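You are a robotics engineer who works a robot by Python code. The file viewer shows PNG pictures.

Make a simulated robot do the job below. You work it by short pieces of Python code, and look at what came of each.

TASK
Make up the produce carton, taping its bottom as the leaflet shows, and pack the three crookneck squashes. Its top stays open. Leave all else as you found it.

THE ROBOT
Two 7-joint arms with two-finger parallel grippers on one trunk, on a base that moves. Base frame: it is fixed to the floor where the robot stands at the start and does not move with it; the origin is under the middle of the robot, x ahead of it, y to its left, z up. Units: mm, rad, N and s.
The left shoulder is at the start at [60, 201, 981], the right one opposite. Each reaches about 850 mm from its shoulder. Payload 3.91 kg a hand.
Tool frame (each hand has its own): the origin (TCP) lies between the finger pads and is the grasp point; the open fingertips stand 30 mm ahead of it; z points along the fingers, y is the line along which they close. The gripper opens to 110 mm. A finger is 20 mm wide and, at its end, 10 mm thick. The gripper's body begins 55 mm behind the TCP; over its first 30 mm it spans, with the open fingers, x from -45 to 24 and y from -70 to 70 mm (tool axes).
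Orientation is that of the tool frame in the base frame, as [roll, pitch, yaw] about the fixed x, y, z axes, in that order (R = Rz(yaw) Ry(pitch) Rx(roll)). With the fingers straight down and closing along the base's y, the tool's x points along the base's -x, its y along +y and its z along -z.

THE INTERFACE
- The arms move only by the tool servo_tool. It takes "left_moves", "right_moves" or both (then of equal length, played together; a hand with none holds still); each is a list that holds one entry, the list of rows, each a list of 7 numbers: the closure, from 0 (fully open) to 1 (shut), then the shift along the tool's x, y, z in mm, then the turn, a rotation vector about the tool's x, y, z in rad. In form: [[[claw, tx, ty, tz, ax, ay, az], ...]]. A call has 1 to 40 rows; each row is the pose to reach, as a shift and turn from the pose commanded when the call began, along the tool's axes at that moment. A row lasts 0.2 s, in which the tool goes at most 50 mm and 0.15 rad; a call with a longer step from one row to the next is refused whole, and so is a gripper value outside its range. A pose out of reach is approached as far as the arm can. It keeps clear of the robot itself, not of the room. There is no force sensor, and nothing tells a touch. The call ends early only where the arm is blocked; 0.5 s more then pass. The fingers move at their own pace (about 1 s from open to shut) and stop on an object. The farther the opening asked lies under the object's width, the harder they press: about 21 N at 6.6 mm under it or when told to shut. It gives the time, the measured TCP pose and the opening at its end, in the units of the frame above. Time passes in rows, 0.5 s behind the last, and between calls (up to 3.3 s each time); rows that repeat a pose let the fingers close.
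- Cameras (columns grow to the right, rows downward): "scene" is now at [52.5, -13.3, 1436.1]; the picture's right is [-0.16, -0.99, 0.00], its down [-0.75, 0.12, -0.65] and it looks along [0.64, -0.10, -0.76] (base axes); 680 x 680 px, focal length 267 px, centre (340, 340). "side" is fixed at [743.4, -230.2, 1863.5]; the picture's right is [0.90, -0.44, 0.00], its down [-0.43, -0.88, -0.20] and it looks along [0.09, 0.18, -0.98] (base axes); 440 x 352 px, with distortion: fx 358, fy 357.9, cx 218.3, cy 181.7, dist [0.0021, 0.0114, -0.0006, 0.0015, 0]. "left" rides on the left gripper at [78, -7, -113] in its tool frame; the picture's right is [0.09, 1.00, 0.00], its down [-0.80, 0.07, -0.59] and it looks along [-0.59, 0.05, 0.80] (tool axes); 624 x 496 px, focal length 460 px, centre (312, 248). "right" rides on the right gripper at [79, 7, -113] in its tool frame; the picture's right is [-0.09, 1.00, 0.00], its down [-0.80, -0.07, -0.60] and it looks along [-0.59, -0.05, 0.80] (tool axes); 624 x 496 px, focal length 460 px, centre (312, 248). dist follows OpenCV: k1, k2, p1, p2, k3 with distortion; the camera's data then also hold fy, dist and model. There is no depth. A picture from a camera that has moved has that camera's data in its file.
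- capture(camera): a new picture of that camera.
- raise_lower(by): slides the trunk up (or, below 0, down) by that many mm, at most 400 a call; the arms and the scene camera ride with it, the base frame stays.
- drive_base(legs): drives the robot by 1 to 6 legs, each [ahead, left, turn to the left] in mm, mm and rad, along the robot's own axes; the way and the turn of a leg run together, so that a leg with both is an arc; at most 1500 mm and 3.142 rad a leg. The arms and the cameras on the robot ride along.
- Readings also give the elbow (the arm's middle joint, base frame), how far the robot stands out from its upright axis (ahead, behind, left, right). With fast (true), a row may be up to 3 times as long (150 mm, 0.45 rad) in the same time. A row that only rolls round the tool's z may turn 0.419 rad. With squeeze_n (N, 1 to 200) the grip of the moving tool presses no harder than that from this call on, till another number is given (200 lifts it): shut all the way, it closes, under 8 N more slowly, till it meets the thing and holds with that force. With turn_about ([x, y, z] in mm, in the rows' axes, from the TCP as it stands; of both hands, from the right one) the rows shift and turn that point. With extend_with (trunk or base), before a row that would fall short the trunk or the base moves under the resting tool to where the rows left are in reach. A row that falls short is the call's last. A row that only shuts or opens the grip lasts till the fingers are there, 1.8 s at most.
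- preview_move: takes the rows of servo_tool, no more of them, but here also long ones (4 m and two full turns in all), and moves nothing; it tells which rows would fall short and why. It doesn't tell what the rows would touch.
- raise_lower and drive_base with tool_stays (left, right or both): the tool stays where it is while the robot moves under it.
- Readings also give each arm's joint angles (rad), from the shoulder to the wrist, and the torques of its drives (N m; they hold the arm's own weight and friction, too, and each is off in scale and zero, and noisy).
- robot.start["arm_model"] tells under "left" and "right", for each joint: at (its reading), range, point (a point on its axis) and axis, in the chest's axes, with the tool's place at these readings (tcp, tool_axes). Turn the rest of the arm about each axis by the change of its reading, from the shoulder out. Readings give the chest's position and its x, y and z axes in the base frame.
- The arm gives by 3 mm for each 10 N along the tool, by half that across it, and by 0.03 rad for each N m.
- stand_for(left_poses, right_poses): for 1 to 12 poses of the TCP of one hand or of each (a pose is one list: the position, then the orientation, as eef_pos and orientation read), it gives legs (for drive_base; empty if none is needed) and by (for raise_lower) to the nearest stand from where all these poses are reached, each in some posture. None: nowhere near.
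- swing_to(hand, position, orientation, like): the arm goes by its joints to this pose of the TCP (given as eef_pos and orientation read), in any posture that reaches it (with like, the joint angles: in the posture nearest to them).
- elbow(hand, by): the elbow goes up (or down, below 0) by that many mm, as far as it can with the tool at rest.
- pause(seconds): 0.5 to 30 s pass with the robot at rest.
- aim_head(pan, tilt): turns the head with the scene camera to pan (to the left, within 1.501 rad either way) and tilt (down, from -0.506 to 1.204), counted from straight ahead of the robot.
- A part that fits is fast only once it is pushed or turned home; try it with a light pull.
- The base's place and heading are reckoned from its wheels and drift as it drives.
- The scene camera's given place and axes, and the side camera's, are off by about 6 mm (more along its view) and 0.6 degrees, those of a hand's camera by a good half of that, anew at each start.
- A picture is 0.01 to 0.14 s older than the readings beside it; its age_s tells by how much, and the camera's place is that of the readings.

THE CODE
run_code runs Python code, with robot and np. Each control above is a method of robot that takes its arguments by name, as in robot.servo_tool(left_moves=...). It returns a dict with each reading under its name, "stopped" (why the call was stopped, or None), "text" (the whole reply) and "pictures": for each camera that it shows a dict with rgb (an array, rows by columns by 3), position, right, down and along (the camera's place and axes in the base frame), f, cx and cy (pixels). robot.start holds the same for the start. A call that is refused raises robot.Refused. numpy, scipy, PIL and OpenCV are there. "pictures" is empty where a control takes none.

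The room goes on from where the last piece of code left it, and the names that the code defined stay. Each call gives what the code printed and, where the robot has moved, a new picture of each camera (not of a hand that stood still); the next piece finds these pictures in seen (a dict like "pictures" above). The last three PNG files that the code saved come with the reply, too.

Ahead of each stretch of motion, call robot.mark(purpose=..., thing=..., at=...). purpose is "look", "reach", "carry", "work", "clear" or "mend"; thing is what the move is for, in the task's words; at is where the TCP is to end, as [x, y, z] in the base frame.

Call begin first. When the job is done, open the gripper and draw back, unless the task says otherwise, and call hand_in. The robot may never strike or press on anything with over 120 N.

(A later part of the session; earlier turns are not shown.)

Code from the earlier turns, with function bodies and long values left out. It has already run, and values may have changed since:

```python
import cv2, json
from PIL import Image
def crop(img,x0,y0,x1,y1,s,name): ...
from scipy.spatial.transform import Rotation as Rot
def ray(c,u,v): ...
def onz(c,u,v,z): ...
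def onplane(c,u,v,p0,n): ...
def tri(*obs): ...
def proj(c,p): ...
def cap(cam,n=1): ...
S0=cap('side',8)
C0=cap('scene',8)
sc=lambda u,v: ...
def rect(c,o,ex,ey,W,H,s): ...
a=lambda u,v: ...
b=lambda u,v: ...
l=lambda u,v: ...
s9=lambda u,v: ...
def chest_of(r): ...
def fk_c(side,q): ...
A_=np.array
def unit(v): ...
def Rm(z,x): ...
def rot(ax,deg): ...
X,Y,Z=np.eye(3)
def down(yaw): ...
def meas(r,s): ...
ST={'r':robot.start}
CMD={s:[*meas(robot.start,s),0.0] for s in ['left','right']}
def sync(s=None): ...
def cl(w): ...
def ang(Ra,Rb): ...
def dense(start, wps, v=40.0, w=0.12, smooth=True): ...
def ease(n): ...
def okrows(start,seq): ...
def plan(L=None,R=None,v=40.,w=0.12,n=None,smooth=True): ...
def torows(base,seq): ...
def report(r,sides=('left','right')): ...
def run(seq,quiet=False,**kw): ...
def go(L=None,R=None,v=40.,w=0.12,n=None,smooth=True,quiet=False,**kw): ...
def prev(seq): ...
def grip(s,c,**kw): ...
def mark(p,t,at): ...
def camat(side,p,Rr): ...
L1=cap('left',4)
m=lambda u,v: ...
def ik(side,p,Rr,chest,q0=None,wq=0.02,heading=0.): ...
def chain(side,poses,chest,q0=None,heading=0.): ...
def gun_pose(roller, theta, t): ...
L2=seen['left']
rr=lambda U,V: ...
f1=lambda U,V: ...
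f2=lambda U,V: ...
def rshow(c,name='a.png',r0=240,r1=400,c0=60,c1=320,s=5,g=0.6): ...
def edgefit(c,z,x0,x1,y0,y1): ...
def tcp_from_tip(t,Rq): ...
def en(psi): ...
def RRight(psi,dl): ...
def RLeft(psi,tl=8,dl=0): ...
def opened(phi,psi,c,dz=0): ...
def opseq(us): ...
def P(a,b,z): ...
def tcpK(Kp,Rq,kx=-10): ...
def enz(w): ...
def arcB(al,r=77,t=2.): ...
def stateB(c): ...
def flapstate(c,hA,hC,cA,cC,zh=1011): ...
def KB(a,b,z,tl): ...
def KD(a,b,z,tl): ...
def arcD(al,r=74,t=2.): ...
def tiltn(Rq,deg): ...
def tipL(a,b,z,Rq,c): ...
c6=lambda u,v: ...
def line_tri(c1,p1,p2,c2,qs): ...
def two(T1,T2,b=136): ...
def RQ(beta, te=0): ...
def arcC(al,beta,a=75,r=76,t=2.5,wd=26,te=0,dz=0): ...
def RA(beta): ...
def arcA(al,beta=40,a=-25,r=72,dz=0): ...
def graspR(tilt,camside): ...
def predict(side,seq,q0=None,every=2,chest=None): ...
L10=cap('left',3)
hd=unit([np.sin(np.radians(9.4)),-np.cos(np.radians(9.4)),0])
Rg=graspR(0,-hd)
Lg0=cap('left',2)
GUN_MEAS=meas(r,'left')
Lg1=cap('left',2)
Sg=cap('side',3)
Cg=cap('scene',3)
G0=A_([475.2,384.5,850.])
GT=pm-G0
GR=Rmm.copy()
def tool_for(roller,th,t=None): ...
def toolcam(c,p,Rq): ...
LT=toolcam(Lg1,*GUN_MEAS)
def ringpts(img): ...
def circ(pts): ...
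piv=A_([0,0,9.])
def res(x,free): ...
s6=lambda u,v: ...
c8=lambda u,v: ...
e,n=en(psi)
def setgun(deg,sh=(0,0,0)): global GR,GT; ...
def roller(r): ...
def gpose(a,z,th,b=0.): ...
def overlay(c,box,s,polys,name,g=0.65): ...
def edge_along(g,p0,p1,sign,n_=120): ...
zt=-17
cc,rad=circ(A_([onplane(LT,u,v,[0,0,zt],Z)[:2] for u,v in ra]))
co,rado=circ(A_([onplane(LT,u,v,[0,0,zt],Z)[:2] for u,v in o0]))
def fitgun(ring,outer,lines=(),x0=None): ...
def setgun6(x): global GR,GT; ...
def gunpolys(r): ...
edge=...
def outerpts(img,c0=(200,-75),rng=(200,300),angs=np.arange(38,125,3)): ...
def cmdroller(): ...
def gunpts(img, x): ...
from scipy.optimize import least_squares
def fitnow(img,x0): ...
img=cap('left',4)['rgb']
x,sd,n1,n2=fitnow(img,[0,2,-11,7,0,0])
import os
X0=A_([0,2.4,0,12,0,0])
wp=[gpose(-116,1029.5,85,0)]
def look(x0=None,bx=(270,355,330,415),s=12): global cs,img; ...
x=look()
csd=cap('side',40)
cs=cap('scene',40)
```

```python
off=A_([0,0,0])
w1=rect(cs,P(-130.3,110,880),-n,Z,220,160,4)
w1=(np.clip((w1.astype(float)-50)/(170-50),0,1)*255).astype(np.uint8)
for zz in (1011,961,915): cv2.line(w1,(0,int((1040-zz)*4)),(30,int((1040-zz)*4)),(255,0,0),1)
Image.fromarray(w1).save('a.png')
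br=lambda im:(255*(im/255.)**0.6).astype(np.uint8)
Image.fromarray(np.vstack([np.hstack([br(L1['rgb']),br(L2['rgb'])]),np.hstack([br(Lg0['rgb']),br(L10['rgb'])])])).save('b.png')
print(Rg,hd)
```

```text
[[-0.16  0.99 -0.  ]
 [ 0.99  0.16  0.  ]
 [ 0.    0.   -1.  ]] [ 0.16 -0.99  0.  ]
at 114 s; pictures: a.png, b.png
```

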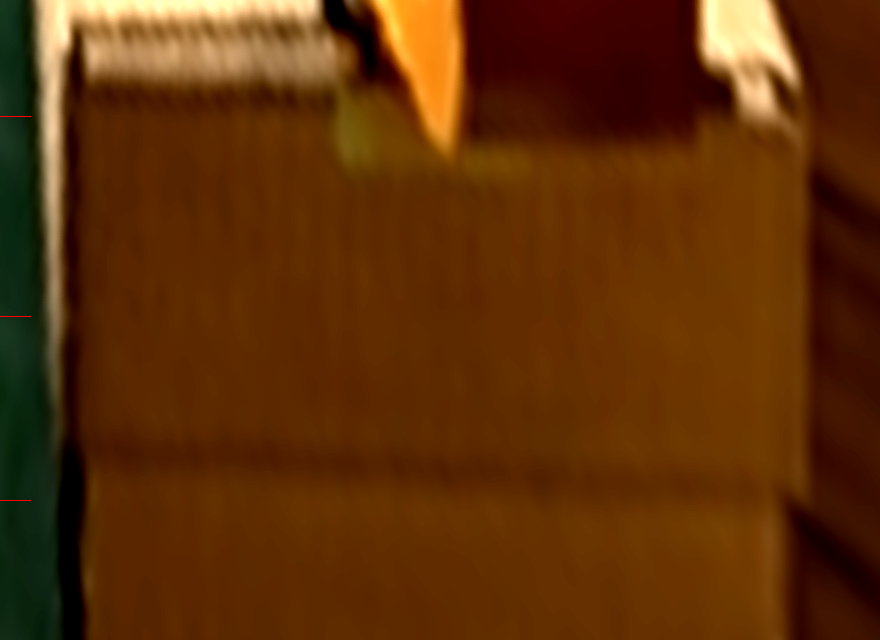

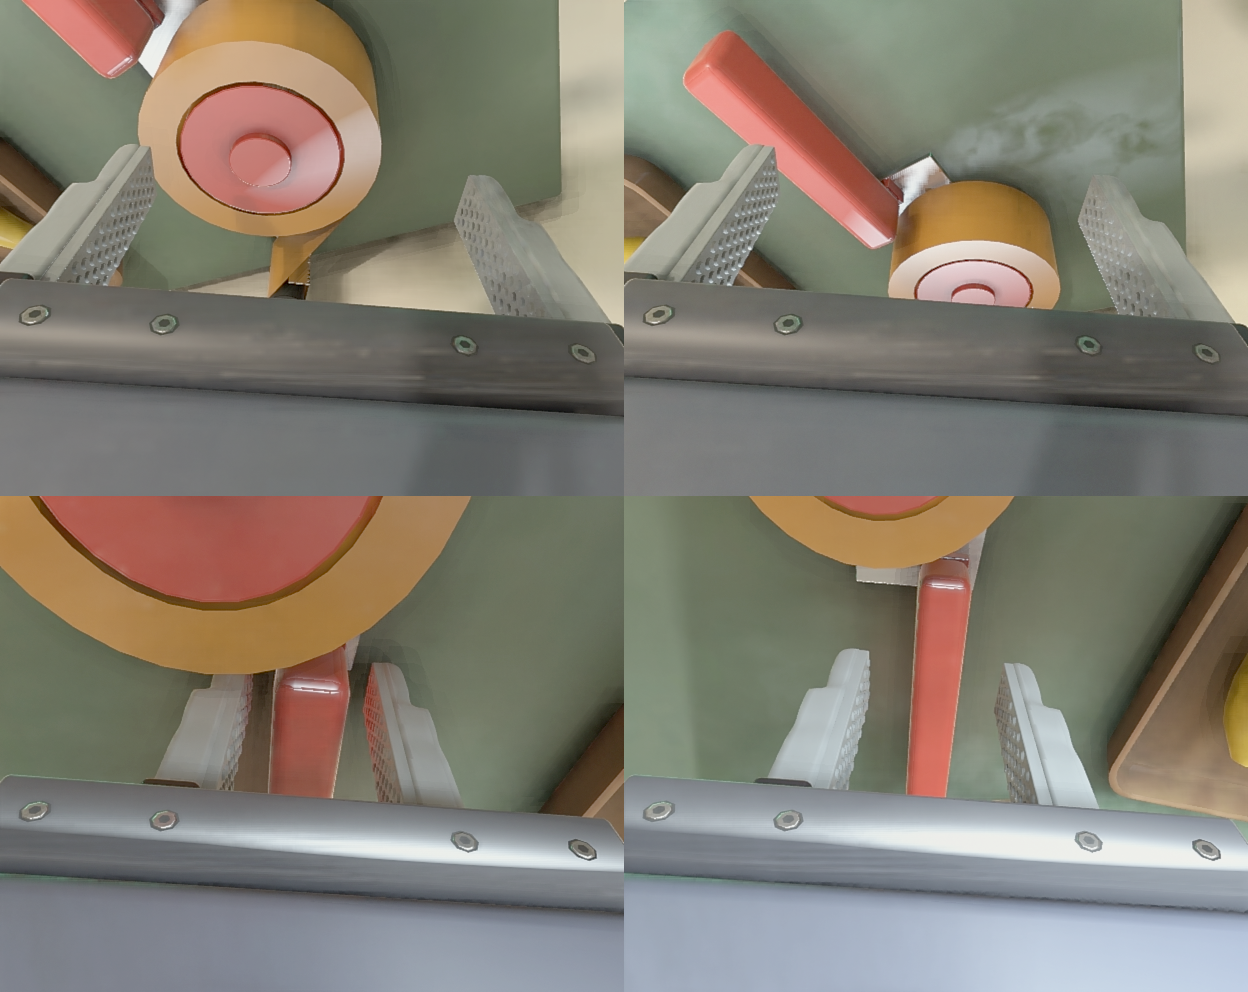

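```python
# gun lying: rectify in gun axes
gx,gy=Rg[:,0]*0,Rg[:,0]*0
pm,Rmm=GUN_MEAS
outs=[]
for c in (S0,Sg,C0,Cg,L1):
    for zz in (824,):
        o=A_([G0[0]-130,G0[1]-220,zz]); im=rect(c,o,X,Y,200,260,2.4); outs.append(br(im))
        q=((G0[0]-o[0])*2.4,(260-(G0[1]-o[1]))*2.4); cv2.circle(outs[-1],(int(q[0]),int(q[1])),int(12*2.4),(0,255,255),1)
Image.fromarray(np.hstack(outs[:3])).save('a.png'); Image.fromarray(np.hstack(outs[3:])).save('b.png')
import json,glob
fs=sorted(glob.glob('pics/*_left.json'))
last=None
for f in fs:
    j=json.load(open(f)); p=np.round(j['position'] if 'position' in j else j.get('pos'),-0)
    if last is None or np.linalg.norm(p-last)>5: print(f,p,end=' | ')
    last=p
print(j)
```

```text
pics/000_left.json [ 336.  156. 1069.] | pics/027_left.json [ 361.  161. 1034.] | pics/034_left.json [ 360.   44. 1034.] | pics/046_left.json [549.  -7. 979.] | pics/065_left.json [548.  -7. 974.] | pics/089_left.json [554. -63. 979.] | pics/134_left.json [ 512.   46. 1216.] | pics/148_left.json [ 598.   14. 1285.] | pics/156_left.json [ 599.   10. 1232.] | pics/162_left.json [ 555.   49. 1232.] | pics/164_left.json [ 478.   50. 1231.] | pics/166_left.json [ 496.   57. 1206.] | pics/168_left.json [ 495.   58. 1199.] | pics/184_left.json [ 496.   60. 1206.] | pics/201_left.json [ 720.   86. 1276.] | pics/218_left.json [ 661.   47. 1200.] | pics/225_left.json [ 656.   40. 1184.] | pics/232_left.json [ 646.   35. 1149.] | pics/245_left.json [ 647.   38. 1139.] | pics/253_left.json [ 416.  -48. 1233.] | pics/266_left.json [ 490.  -21. 1153.] | pics/277_left.json [ 448.   86. 1210.] | pics/289_left.json [ 445.   81. 1148.] | pics/313_left.json [ 434.   79. 1143.] | pics/326_left.json [ 433.   80. 1138.] | pics/339_left.json [ 386.  198. 1161.] | pics/352_left.json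 [ 410.  118. 1066.] | pics/378_left.json [ 456.  273. 1043.] | pics/385_left.json [456. 279. 971.] | pics/399_left.json [ 395.  242. 1016.] | pics/412_left.json [ 281.    9. 1072.] | pics/423_left.json [ 299.  -18. 1061.] | pics/432_left.json [ 305.  -16. 1102.] | pics/442_left.json [ 360.   11. 1118.] | pics/506_left.json [ 341.    3. 1124.] | pics/557_left.json [ 348.    8. 1132.] | pics/608_left.json [ 341.    5. 1143.] | {'position': [340.7, 5.2, 1142.8], 'right': [0.8491, 0.4105, -0.3325], 'down': [-0.0427, 0.6806, 0.7314], 'along': [0.5265, -0.6068, 0.5954], 'f': 460.1, 'cx': 312.0, 'cy': 248.0, 'age_s': 0.023}
at 114 s; pictures: a.png, b.png
```

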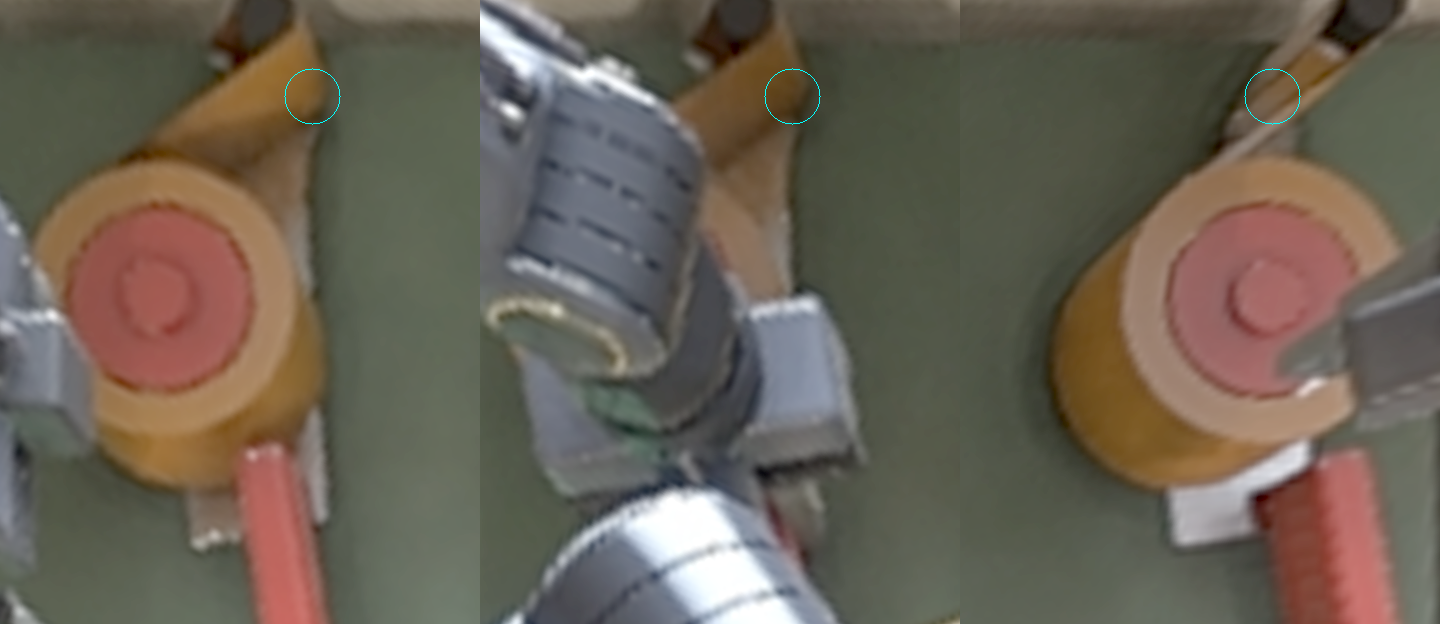

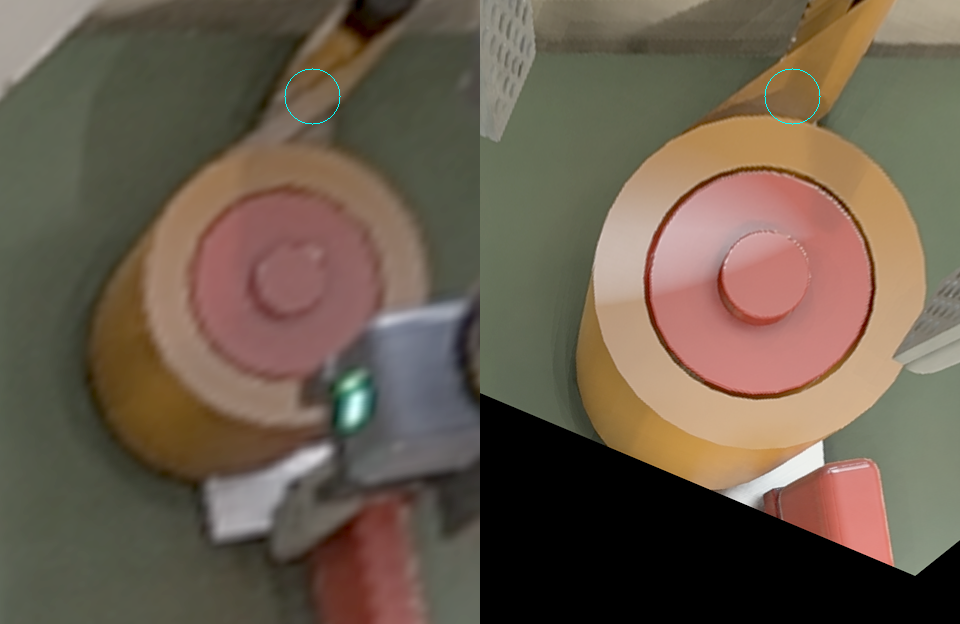

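```python
def loadpic(f):
    j=json.load(open(f[:-4]+'.json')); c={k:(A_(v,float) if isinstance(v,list) else v) for k,v in j.items()}; c['rgb']=A_(Image.open(f).convert('RGB')); return c
RLT=np.column_stack([LT['right'],LT['down'],LT['along']])
ims=[]
for k in (412,423,432,442):
    c=loadpic('pics/%d_left.png'%k)
    Rc=np.column_stack([c['right'],c['down'],c['along']]); Rt=Rc@np.linalg.inv(RLT); pt=c['position']-Rt@LT['position']
    best=None
    for ph in (0,-6,-12,-18):
        o=fitnow(c['rgb'],[0,2,ph,2,0,0]); sc=o[1]/(min(o[2],30)+min(o[3],30))
        if best is None or sc<best[0]: best=(sc,o)
    x=best[1][0]; setgun6(x); Rgun=Rt@GR.T; ro=pt-Rgun@GT; up=-Rgun[:,1]
    print(k,x,'%.2f'%best[1][1],enz(ro),np.degrees(np.arctan2(up[2],up@e)))
    fs=[f for f in sorted(glob.glob('pics/*_scene.png')) if k-1<=int(f[5:8])<k+9]
    sc_=loadpic(fs[0]); sc_['rgb']=np.mean([loadpic(f)['rgb'] for f in fs[:6]],0).astype(np.uint8); print(fs)
    ims.append(br(A_(Image.fromarray(sc_['rgb'][360:440,265:345]).resize((640,640),Image.BICUBIC))))
setgun6(X0)
Image.fromarray(np.vstack([np.hstack(ims[:2]),np.hstack(ims[2:])])).save('a.png')
```

```text
412 [-0.57  3.69  0.09  0.31 -0.    0.67] 0.07 [-157.78   35.63  966.83] 95.3940778672637
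['pics/413_scene.png', 'pics/419_scene.png', 'pics/420_scene.png']
423 [-0.46  2.93  0.04  0.01 -0.    0.07] 0.07 [-143.49   -2.21  962.93] 94.03119262869689
['pics/422_scene.png', 'pics/424_scene.png', 'pics/426_scene.png', 'pics/427_scene.png', 'pics/428_scene.png', 'pics/429_scene.png', 'pics/430_scene.png', 'pics/431_scene.png']
432 [-0.57  2.98 -0.67  0.22 -0.   -0.04] 0.09 [-141.88   -2.64 1003.21] 92.40758376173895
['pics/431_scene.png', 'pics/433_scene.png', 'pics/436_scene.png', 'pics/437_scene.png', 'pics/438_scene.png', 'pics/439_scene.png', 'pics/440_scene.png']
442 [ -0.32   4.28 -19.93   6.49  -0.01  -0.07] 0.10 [-137.56    2.16 1019.78] 75.97211552386943
['pics/441_scene.png', 'pics/446_scene.png', 'pics/447_scene.png', 'pics/448_scene.png', 'pics/449_scene.png', 'pics/450_scene.png']
at 114 s; pictures: a.png
```

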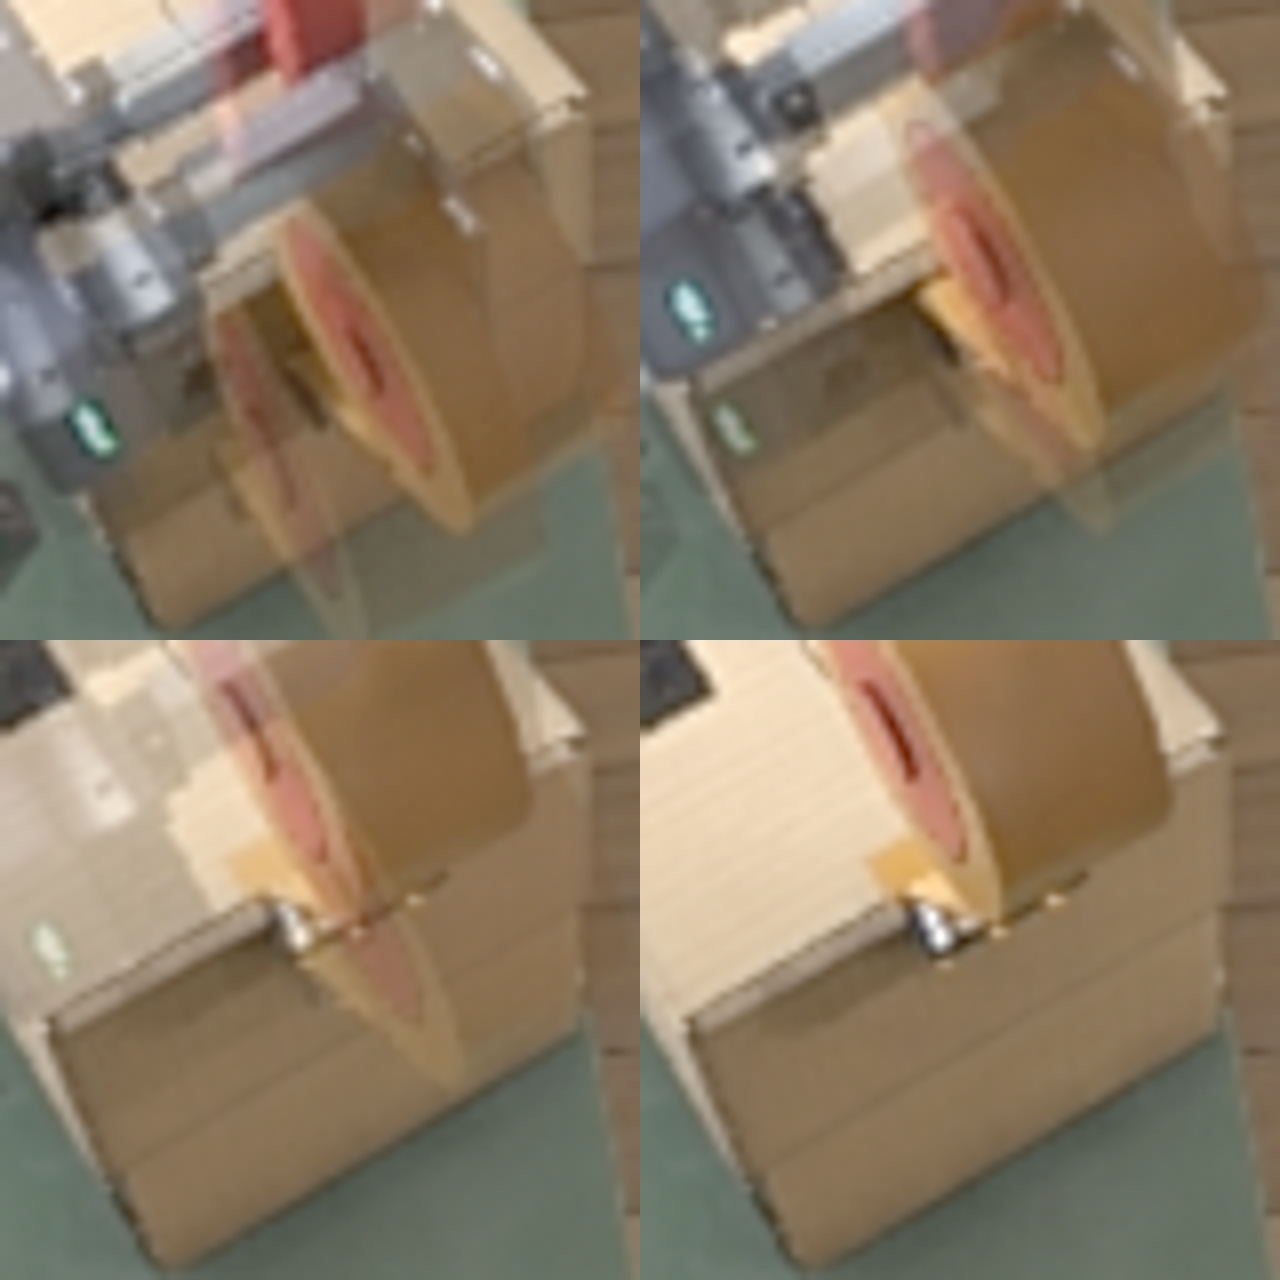

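```python
X0=A_([0,2.4,0,10.5,0,0]); setgun6(X0); print(cmdroller())
wp=[gpose(-140,1034,88,0),gpose(-156,1018,92,0),gpose(-155,965,96,0),gpose(-146,954,97,0),gpose(-126,953,98,0)]
seq=plan(L=wp,v=16,w=0.06); print(len(seq['left']))
predict('left',seq['left'])
```

```text
(array([-115.62,    0.07, 1030.95]), np.float64(84.99999999999999), np.float64(-1.87086145195015e-14))
12
 0 err 0 0 q -0.11  0.18 -0.04  2.27  1.83  1.02 -2.35 elb [ 119.  193. 1436.] wr [ 318.  100. 1215.]
 2 err 0 0 q -0.14  0.13 -0.02  2.34  1.89  0.99 -2.43 elb [ 102.  194. 1438.] wr [ 295.   89. 1217.]
 4 err 0 0 q -0.17  0.12  0.00  2.43  1.99  0.99 -2.59 elb [  98.  194. 1439.] wr [ 269.   76. 1206.]
 6 err 0 0 q -0.17  0.20 -0.00  2.49  2.05  1.06 -2.78 elb [ 124.  188. 1437.] wr [ 259.   71. 1181.]
 8 err 0 0 q -0.24  0.33 -0.13  2.52  2.08  1.19 -2.95 elb [ 166.  170. 1431.] wr [ 255.   69. 1149.]
10 err 0 0 q -0.44  0.43 -0.42  2.48  2.03  1.33 -2.94 elb [ 187.  134. 1430.] wr [ 270.   77. 1135.]
11 err 0 0 q -0.43  0.44 -0.43  2.46  2.02  1.33 -2.93 elb [ 189.  134. 1430.] wr [ 276.   79. 1135.]
at 114 s; pictures: none, as the robot has not moved
```

```python
wp=[gpose(-140,1034,87,0),gpose(-156,1018,90,0),gpose(-155,968,93,0),gpose(-146,955,94,0),gpose(-126,954,95,0)]
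seq=plan(L=wp,v=16,w=0.06); predict('left',seq['left'],every=4)
mark('mend','tape tab on the near end wall',wp[-1][0])
r=run(seq)
x=look(bx=(265,360,345,440),s=9)
```

```text
0 err 0 0 q -0.11  0.18 -0.04  2.27  1.83  1.02 -2.35 elb [ 118.  193. 1436.] wr [ 318.  100. 1215.]
 4 err 0 0 q -0.17  0.14 -0.00  2.43  1.99  1.01 -2.60 elb [ 106.  193. 1438.] wr [ 271.   77. 1200.]
 8 err 0 0 q -0.11  0.39 -0.05  2.48  2.03  1.19 -2.94 elb [ 185.  179. 1421.] wr [ 269.   76. 1138.]
10 err 0 0 q -0.09  0.40 -0.07  2.44  1.98  1.19 -2.91 elb [ 190.  181. 1418.] wr [ 284.   83. 1137.]
left pos [ 371.9 -101.7 1144.7] err [-2.27 -1.05 -1.74] angerr 1.8 w 22.6 q [-0.08, 0.4, -0.07, 2.44, 1.97, 1.2, -2.89] tq [-2.16, -11.09, 0.39, -5.19, 0.9, 1.67, -0.56] elb [189.9, 180.4, 1418.3]
t 116.9 chest [0.4, -116.6, 1121.1] stopped None
fit [-0.21  1.38 -2.93 10.84 -0.   -0.23] sd 0.08 30 35 roller (array([-143.88,   -2.59,  951.38]), np.float64(90.30736648987529), np.float64(0.9032632031906964))
at 117 s; pictures: scene, left, side, a.png
```

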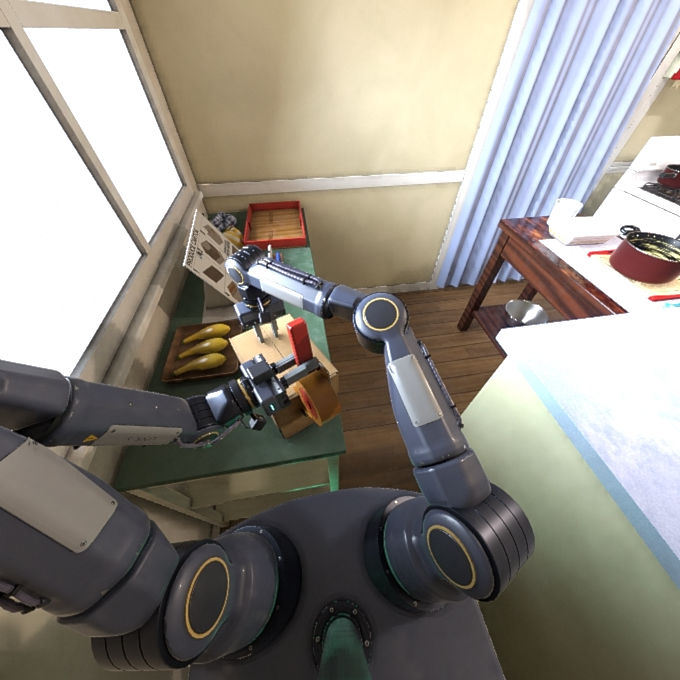

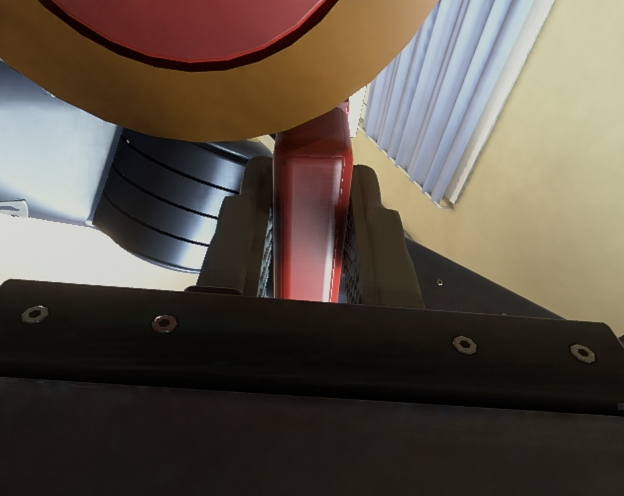

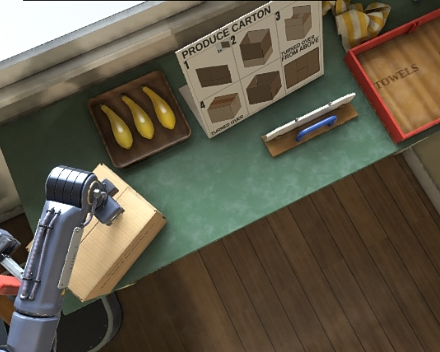

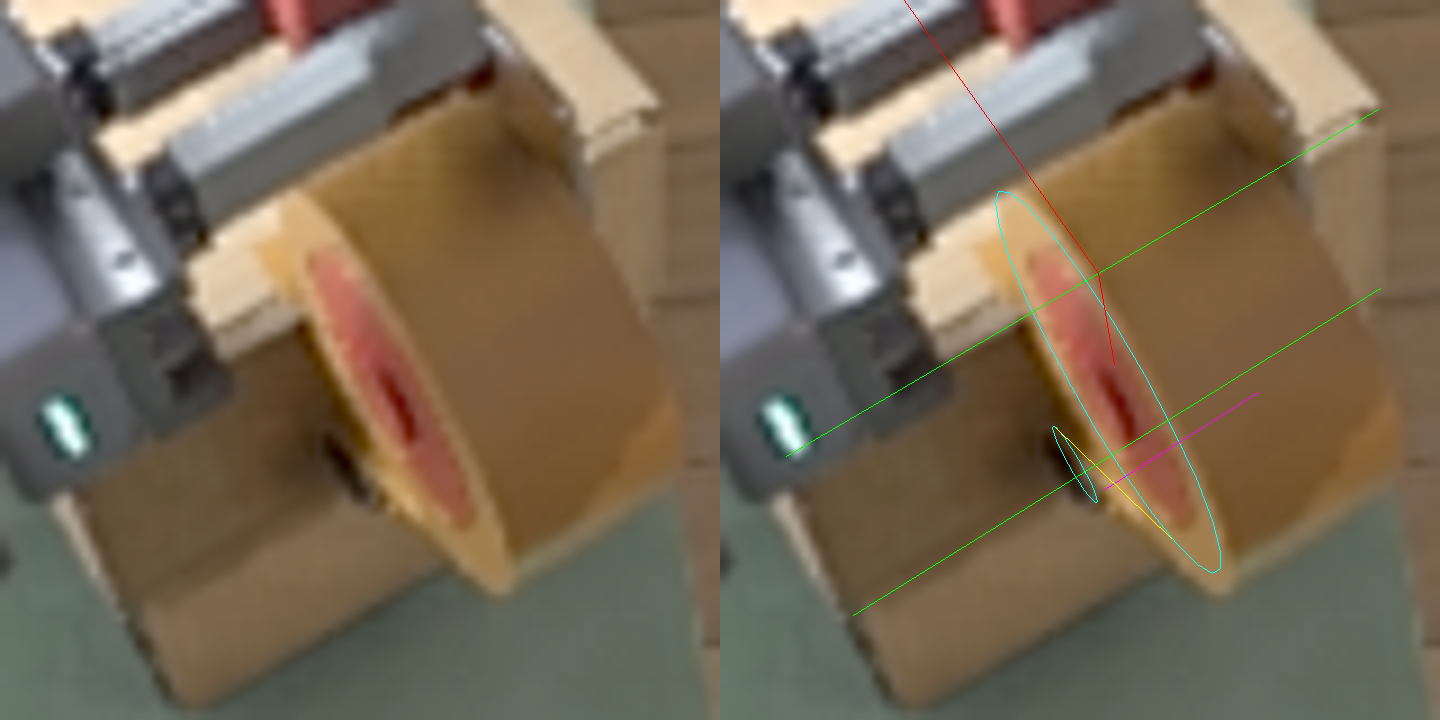

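```python
X0=A_([0,2.0,0,11.5,0,0]); setgun6(X0)
wp=[gpose(-112,955,97,1),gpose(-112,1002,96,1),gpose(-120,1019,94,1),gpose(-122,1031,93,1),gpose(-114,1030,93,1),gpose(-108,1024.5,94,1)]
seq=plan(L=wp,v=8,w=0.04,smooth=False); print(len(seq['left']))
mark('work','tape up the near end wall and onto the seam',wp[-1][0])
r=run(seq)
x=look(bx=(265,360,345,440),s=9)
cs=cap('scene',30)
w1=rect(cs,P(-130.3,110,880),-n,Z,220,160,4)
w1=(np.clip((w1.astype(float)-50)/(170-50),0,1)*255).astype(np.uint8); Image.fromarray(w1).save('b.png')
```

```text
15
left pos [ 391.3  -90.6 1218.3] err [-1.74 -0.23  0.1 ] angerr 1.7 w 24.0 q [-0.13, 0.16, -0.04, 2.33, 1.85, 1.02, -2.51] tq [-1.17, -8.19, -0.08, -7.33, 0.98, 0.77, -0.66] elb [111.7, 189.9, 1437.2]
t 120.3 chest [-0.0, -116.6, 1121.0] stopped None
fit [-0.48  1.59 -7.24 13.22 -0.01 -0.45] sd 0.09 30 34 roller (array([-138.78,    0.71, 1023.43]), np.float64(85.05948623778059), np.float64(0.3854946862087766))
at 120 s; pictures: scene, left, side, a.png, b.png
```

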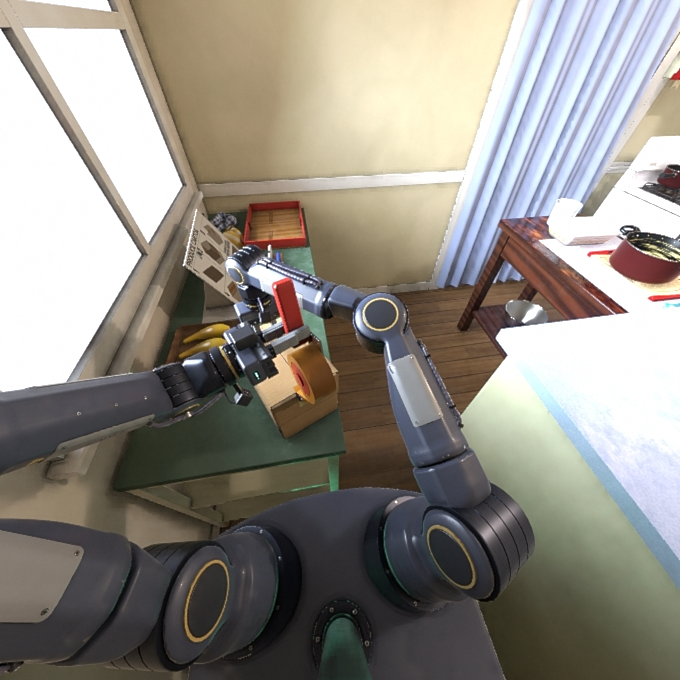

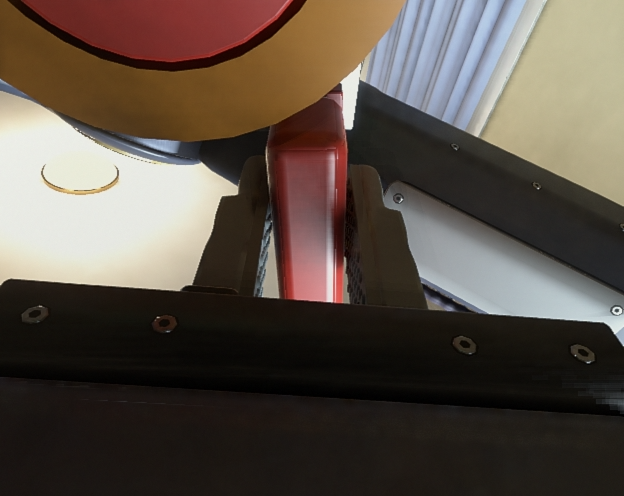

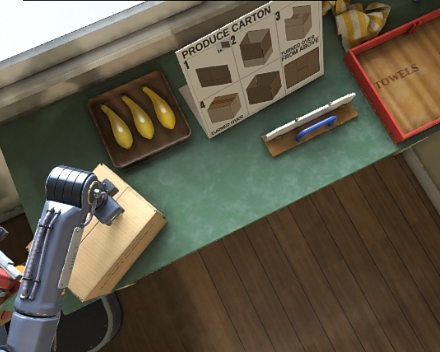

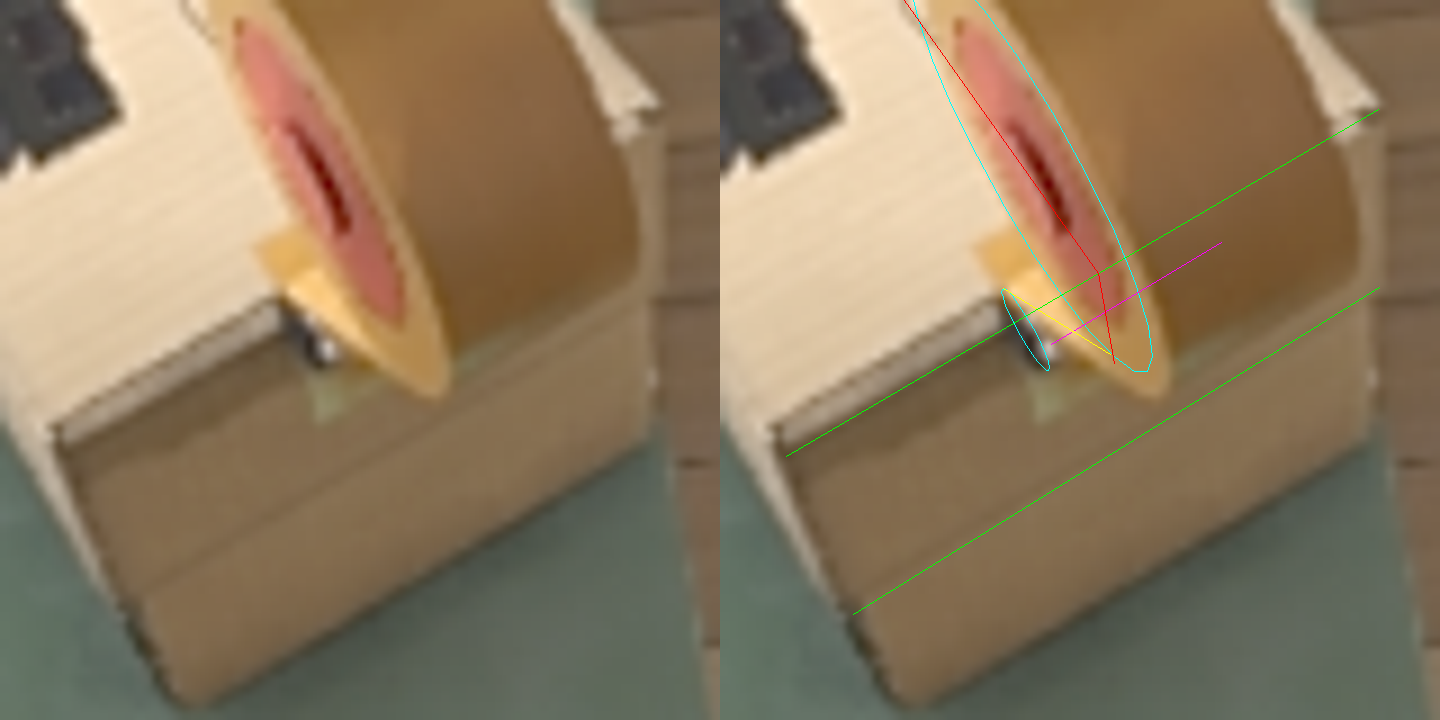

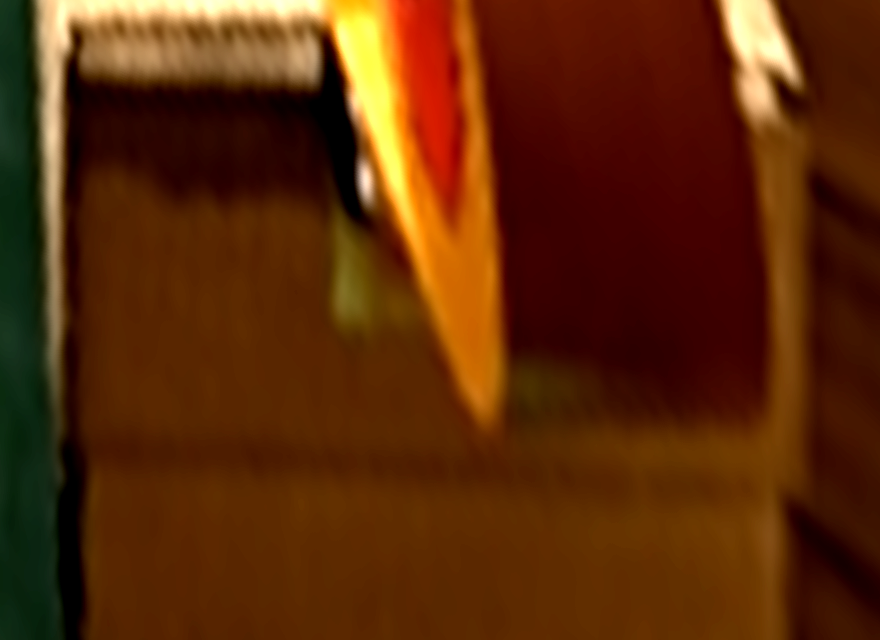

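```python
X0=A_([0,1.8,0,13.5,0,0]); setgun6(X0)
g=lambda *a:gpose(*a)
rows=[g(-113,1028,93,1),g(-116,1032.5,92,1),g(-116,1033,92,1),g(-115,1033,92,1),g(-114,1031,92,1),g(-113,1028,92,1),g(-112,1026,92,1)]
mark('work','tape over the edge onto the seam',rows[-1][0])
r=run({'left':rows})
x=look(bx=(265,360,345,440),s=9)
```

```text
left pos [ 394.4  -88.4 1226. ] err [-1.36  0.61  4.06] angerr 0.6 w 21.7 q [-0.13, 0.14, -0.04, 2.31, 1.85, 1.01, -2.48] tq [-0.92, -2.6, -0.52, -1.43, -0.21, -1.53, 0.04] elb [104.5, 191.5, 1437.5]
t 122.0 chest [0.6, -117.2, 1121.9] stopped None
fit [ 0.26  0.51  0.2  13.12 -0.   -1.42] sd 0.09 24 35 roller (array([-112.12,   -2.59, 1030.55]), np.float64(92.2473674831877), np.float64(1.8952947915654208))
at 122 s; pictures: scene, left, side, a.png
```

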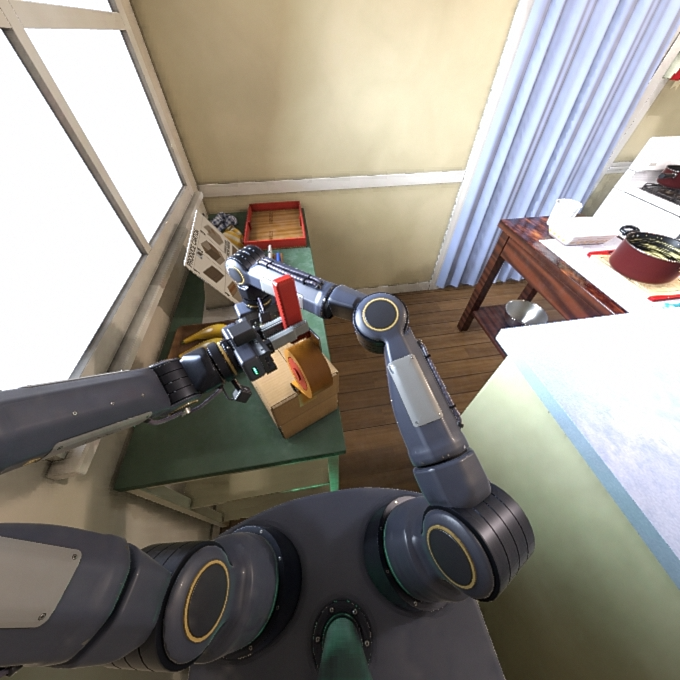

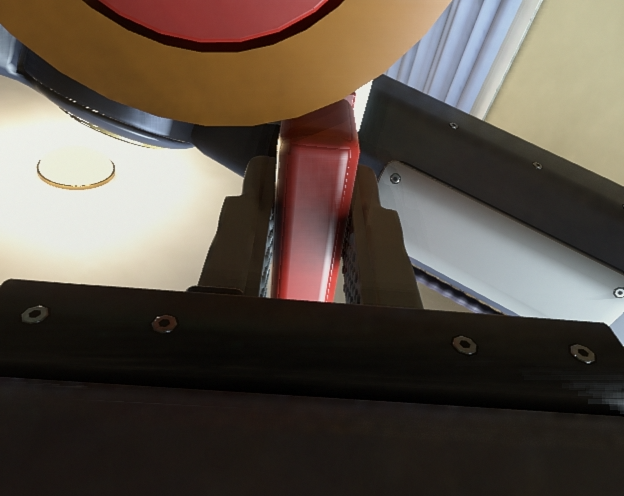

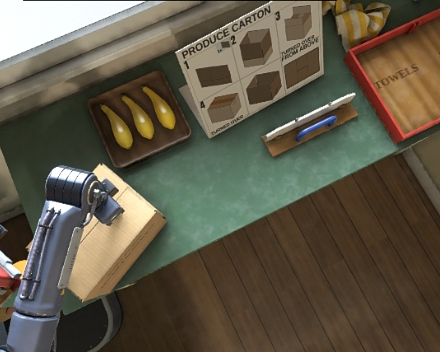

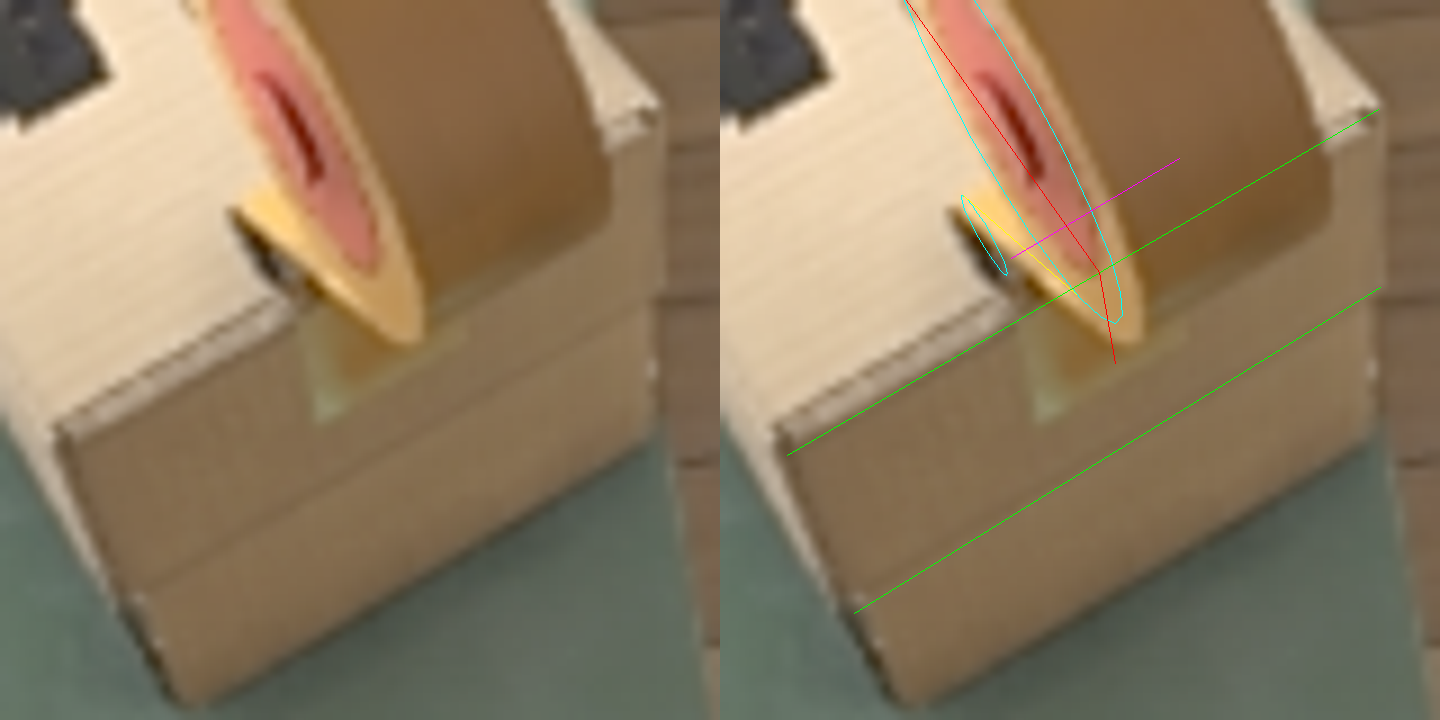

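```python
X0=A_([0,1.2,0,13.2,0,-0.8]); setgun6(X0); print(cmdroller())
wp=[gpose(-100,1027,93,1),gpose(-60,1026.5,96,1)]
mark('work','tape along the bottom seam',wp[-1][0])
r=go(L=wp,v=10,w=0.04)
x=look(bx=(255,345,345,435),s=8)
cr=cap('right',2); Image.fromarray(cr['rgb']).save('b.png')
```

```text
(array([-111.97,   -0.08, 1026.27]), np.float64(91.99896287511609), np.float64(0.5915321037123765))
left pos [ 418.6  -78.2 1226.1] err [-12.02  -5.14   4.51] angerr 1.4 w 21.7 q [-0.1, 0.19, -0.06, 2.23, 1.78, 1.04, -2.48] tq [-1.18, -4.28, -0.49, -3.09, -0.16, -1.18, 0.12] elb [123.0, 192.4, 1435.7]
t 123.3 chest [0.9, -117.3, 1121.5] stopped None
fit [ 0.32  0.53  0.11 13.13 -0.   -1.53] sd 0.06 24 35 roller (array([ -76.28,   -2.96, 1030.98]), np.float64(95.0650682279779), np.float64(1.6166605173445112))
at 123 s; pictures: scene, left, side, a.png, b.png
```

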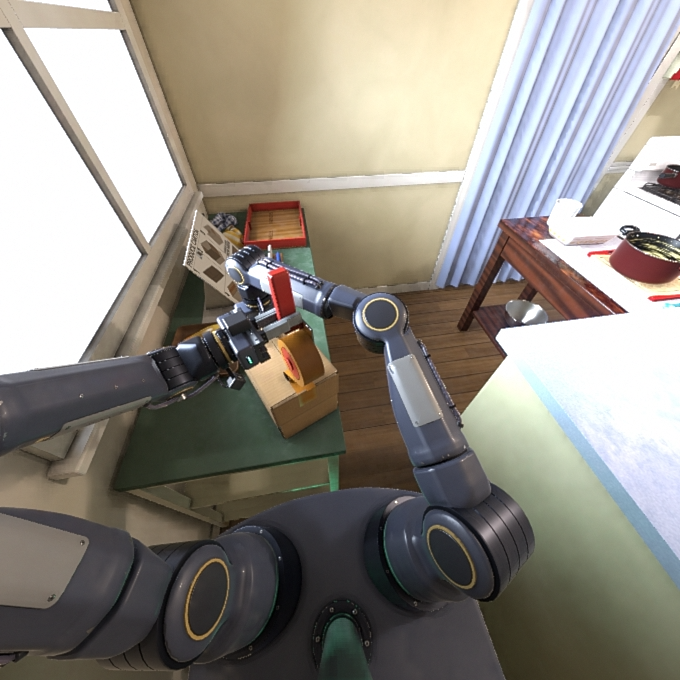

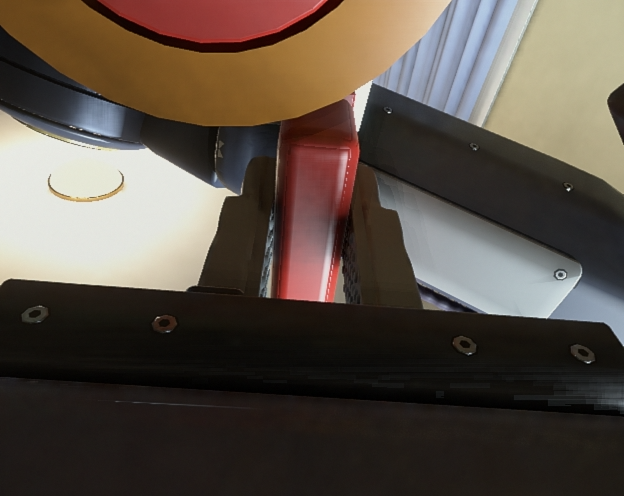

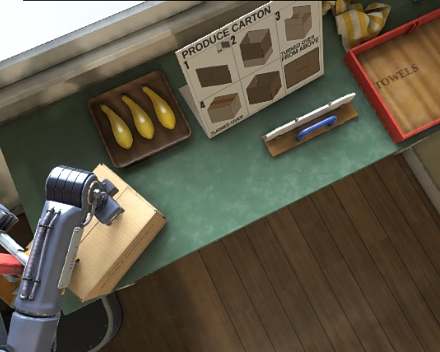

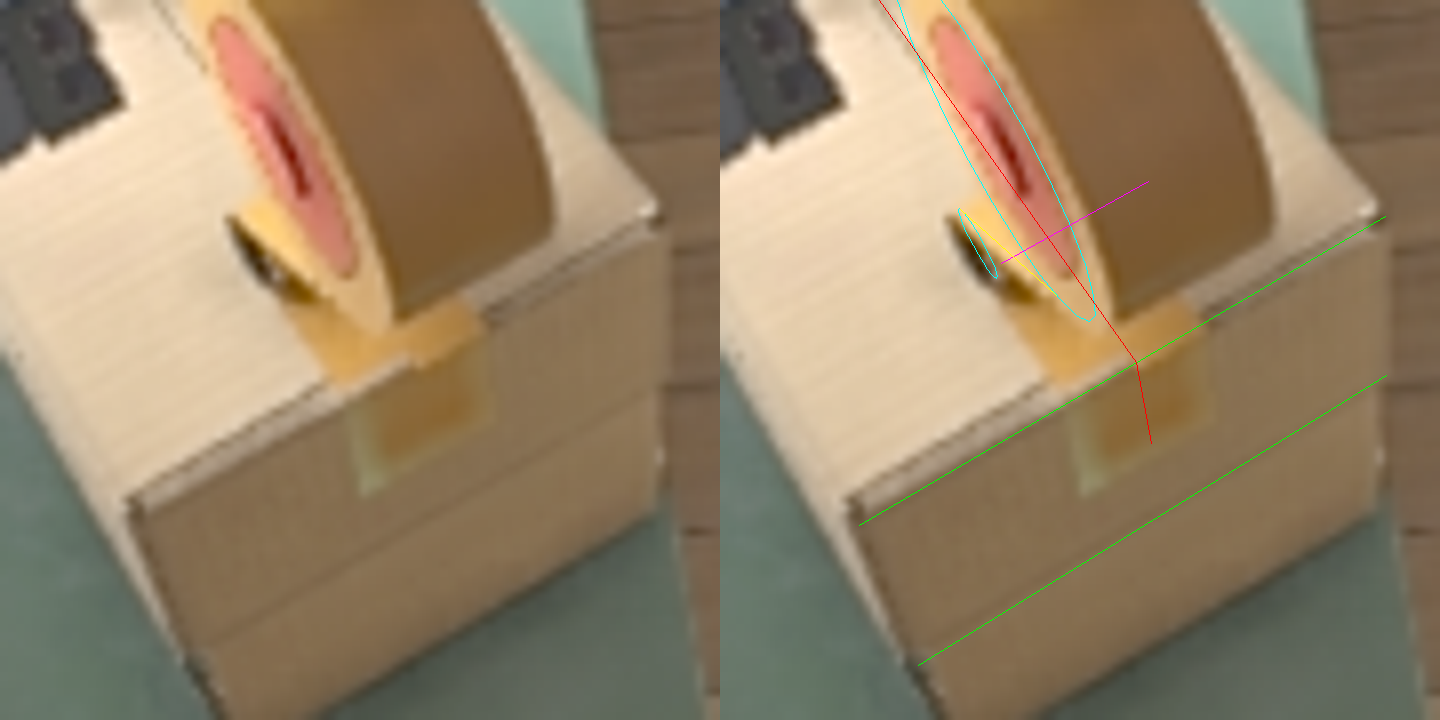

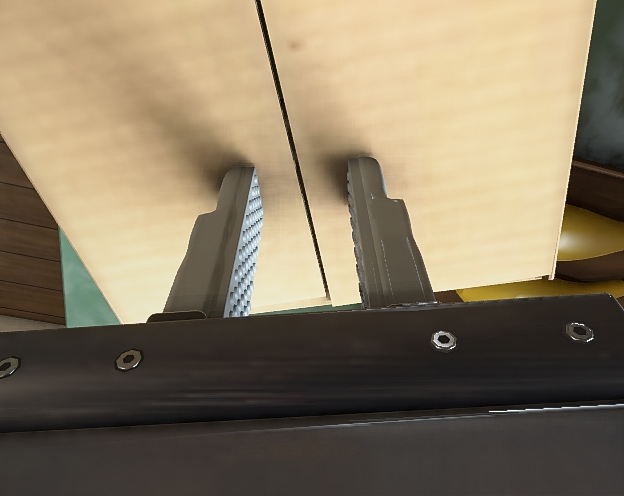

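```python
r_=robot.preview_move(left_moves=[[[1,0,0,0,0,0,0]]]); print(r_['text'])
pL,RL=meas(ST['r'],'left'); CMD['left']=[pL+A_([1.2,-0.3,-4.4]),RL,1.0]; print(cmdroller())
pr,Rr_,c_=CMD['right']; print(enz(pr),c_,ang(Rr_,RQ(0)))
wpR=[(P(77,-3,1062),RQ(4),c_),(P(45,-55,1068),RQ(28),0.9),(P(25,-70,1056),RQ(40),0.98),(P(25,-70,1037),RQ(40),0.98)]
seqR=plan(R=wpR,v=22,w=0.12); predict('right',seqR['right'],every=3); prev(seqR)
```

```text
every row is in reach
(array([ -75.7 ,   -2.21, 1026.48]), np.float64(94.95313072891953), np.float64(0.8994854521529828))
[  76.45    0.31 1034.5 ] 0.7272727272727273 0.10471975511965978
 0 err 0 0 q -0.29  1.34  0.94  0.71 -1.14  1.63  0.51 elb [ 375. -256. 1227.] wr [ 574.  -16. 1247.]
 3 err 0 0 q -0.14  1.29  1.07  0.77 -1.02  1.61  0.38 elb [ 381. -306. 1225.] wr [ 595.  -82. 1265.]
 6 err 0 0 q  0.15  1.29  1.23  0.95 -0.85  1.54  0.30 elb [ 381. -396. 1194.] wr [ 612. -190. 1237.]
 9 err 0 0 q  0.25  1.35  1.26  1.02 -0.81  1.48  0.26 elb [ 379. -421. 1164.] wr [ 614. -217. 1194.]
every row is in reach
at 123 s; pictures: scene, side
```

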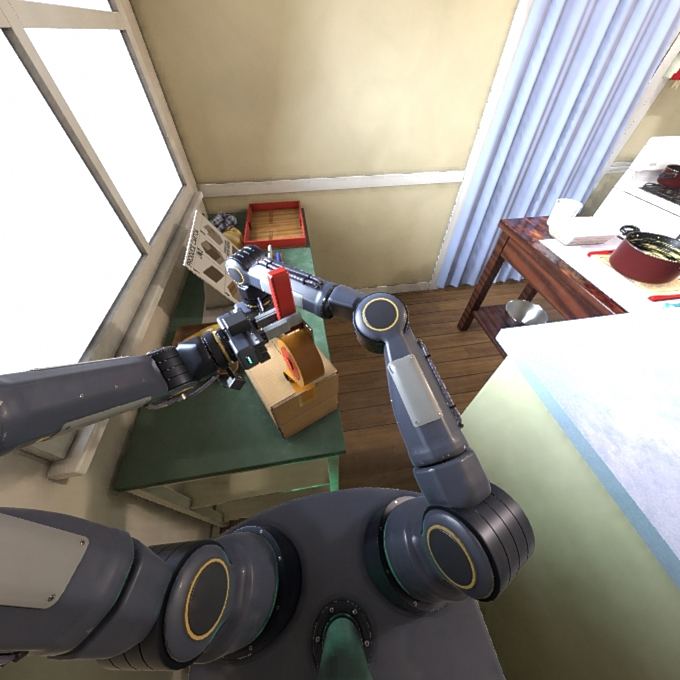

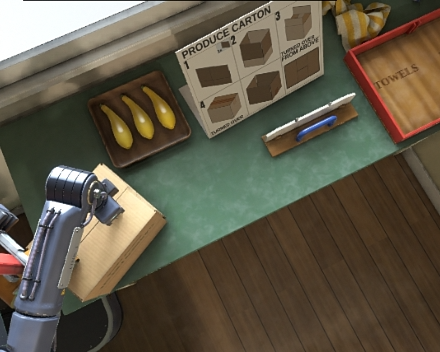

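```python
mark('work','carton (hold it down beside the seam)',wpR[-1][0])
r=run(seqR); report(r,['left'])
x=look(bx=(225,300,345,440),s=6)
```

```text
right pos [ 555.6 -100.  1042.3] err [-0.58 -1.05  5.3 ] angerr 0.7 w 1.7 q [0.25, 1.34, 1.28, 1.02, -0.81, 1.49, 0.27] tq [-5.68, -13.19, 2.85, 1.07, -0.35, 0.0, 0.06] elb [379.6, -424.6, 1163.9]
t 126.6 chest [-0.2, -118.5, 1121.5] stopped None
left pos [ 419.1  -78.1 1226. ] err [-0.7  0.4  4.3] angerr 0.5 w 21.7 q [-0.1, 0.19, -0.06, 2.23, 1.78, 1.03, -2.48] tq [-1.55, -4.91, -0.04, -2.2, -0.17, -1.04, 0.34] elb [121.0, 195.1, 1435.5]
t 126.6 chest [-0.2, -118.5, 1121.5] stopped None
fit [-0.41  3.13  0.3  14.19 -0.01  0.39] sd 0.08 24 35 roller (array([ -73.92,    4.35, 1030.05]), np.float64(95.65250772376876), np.float64(-1.3176163467865818))
at 127 s; pictures: scene, right, side, a.png
```

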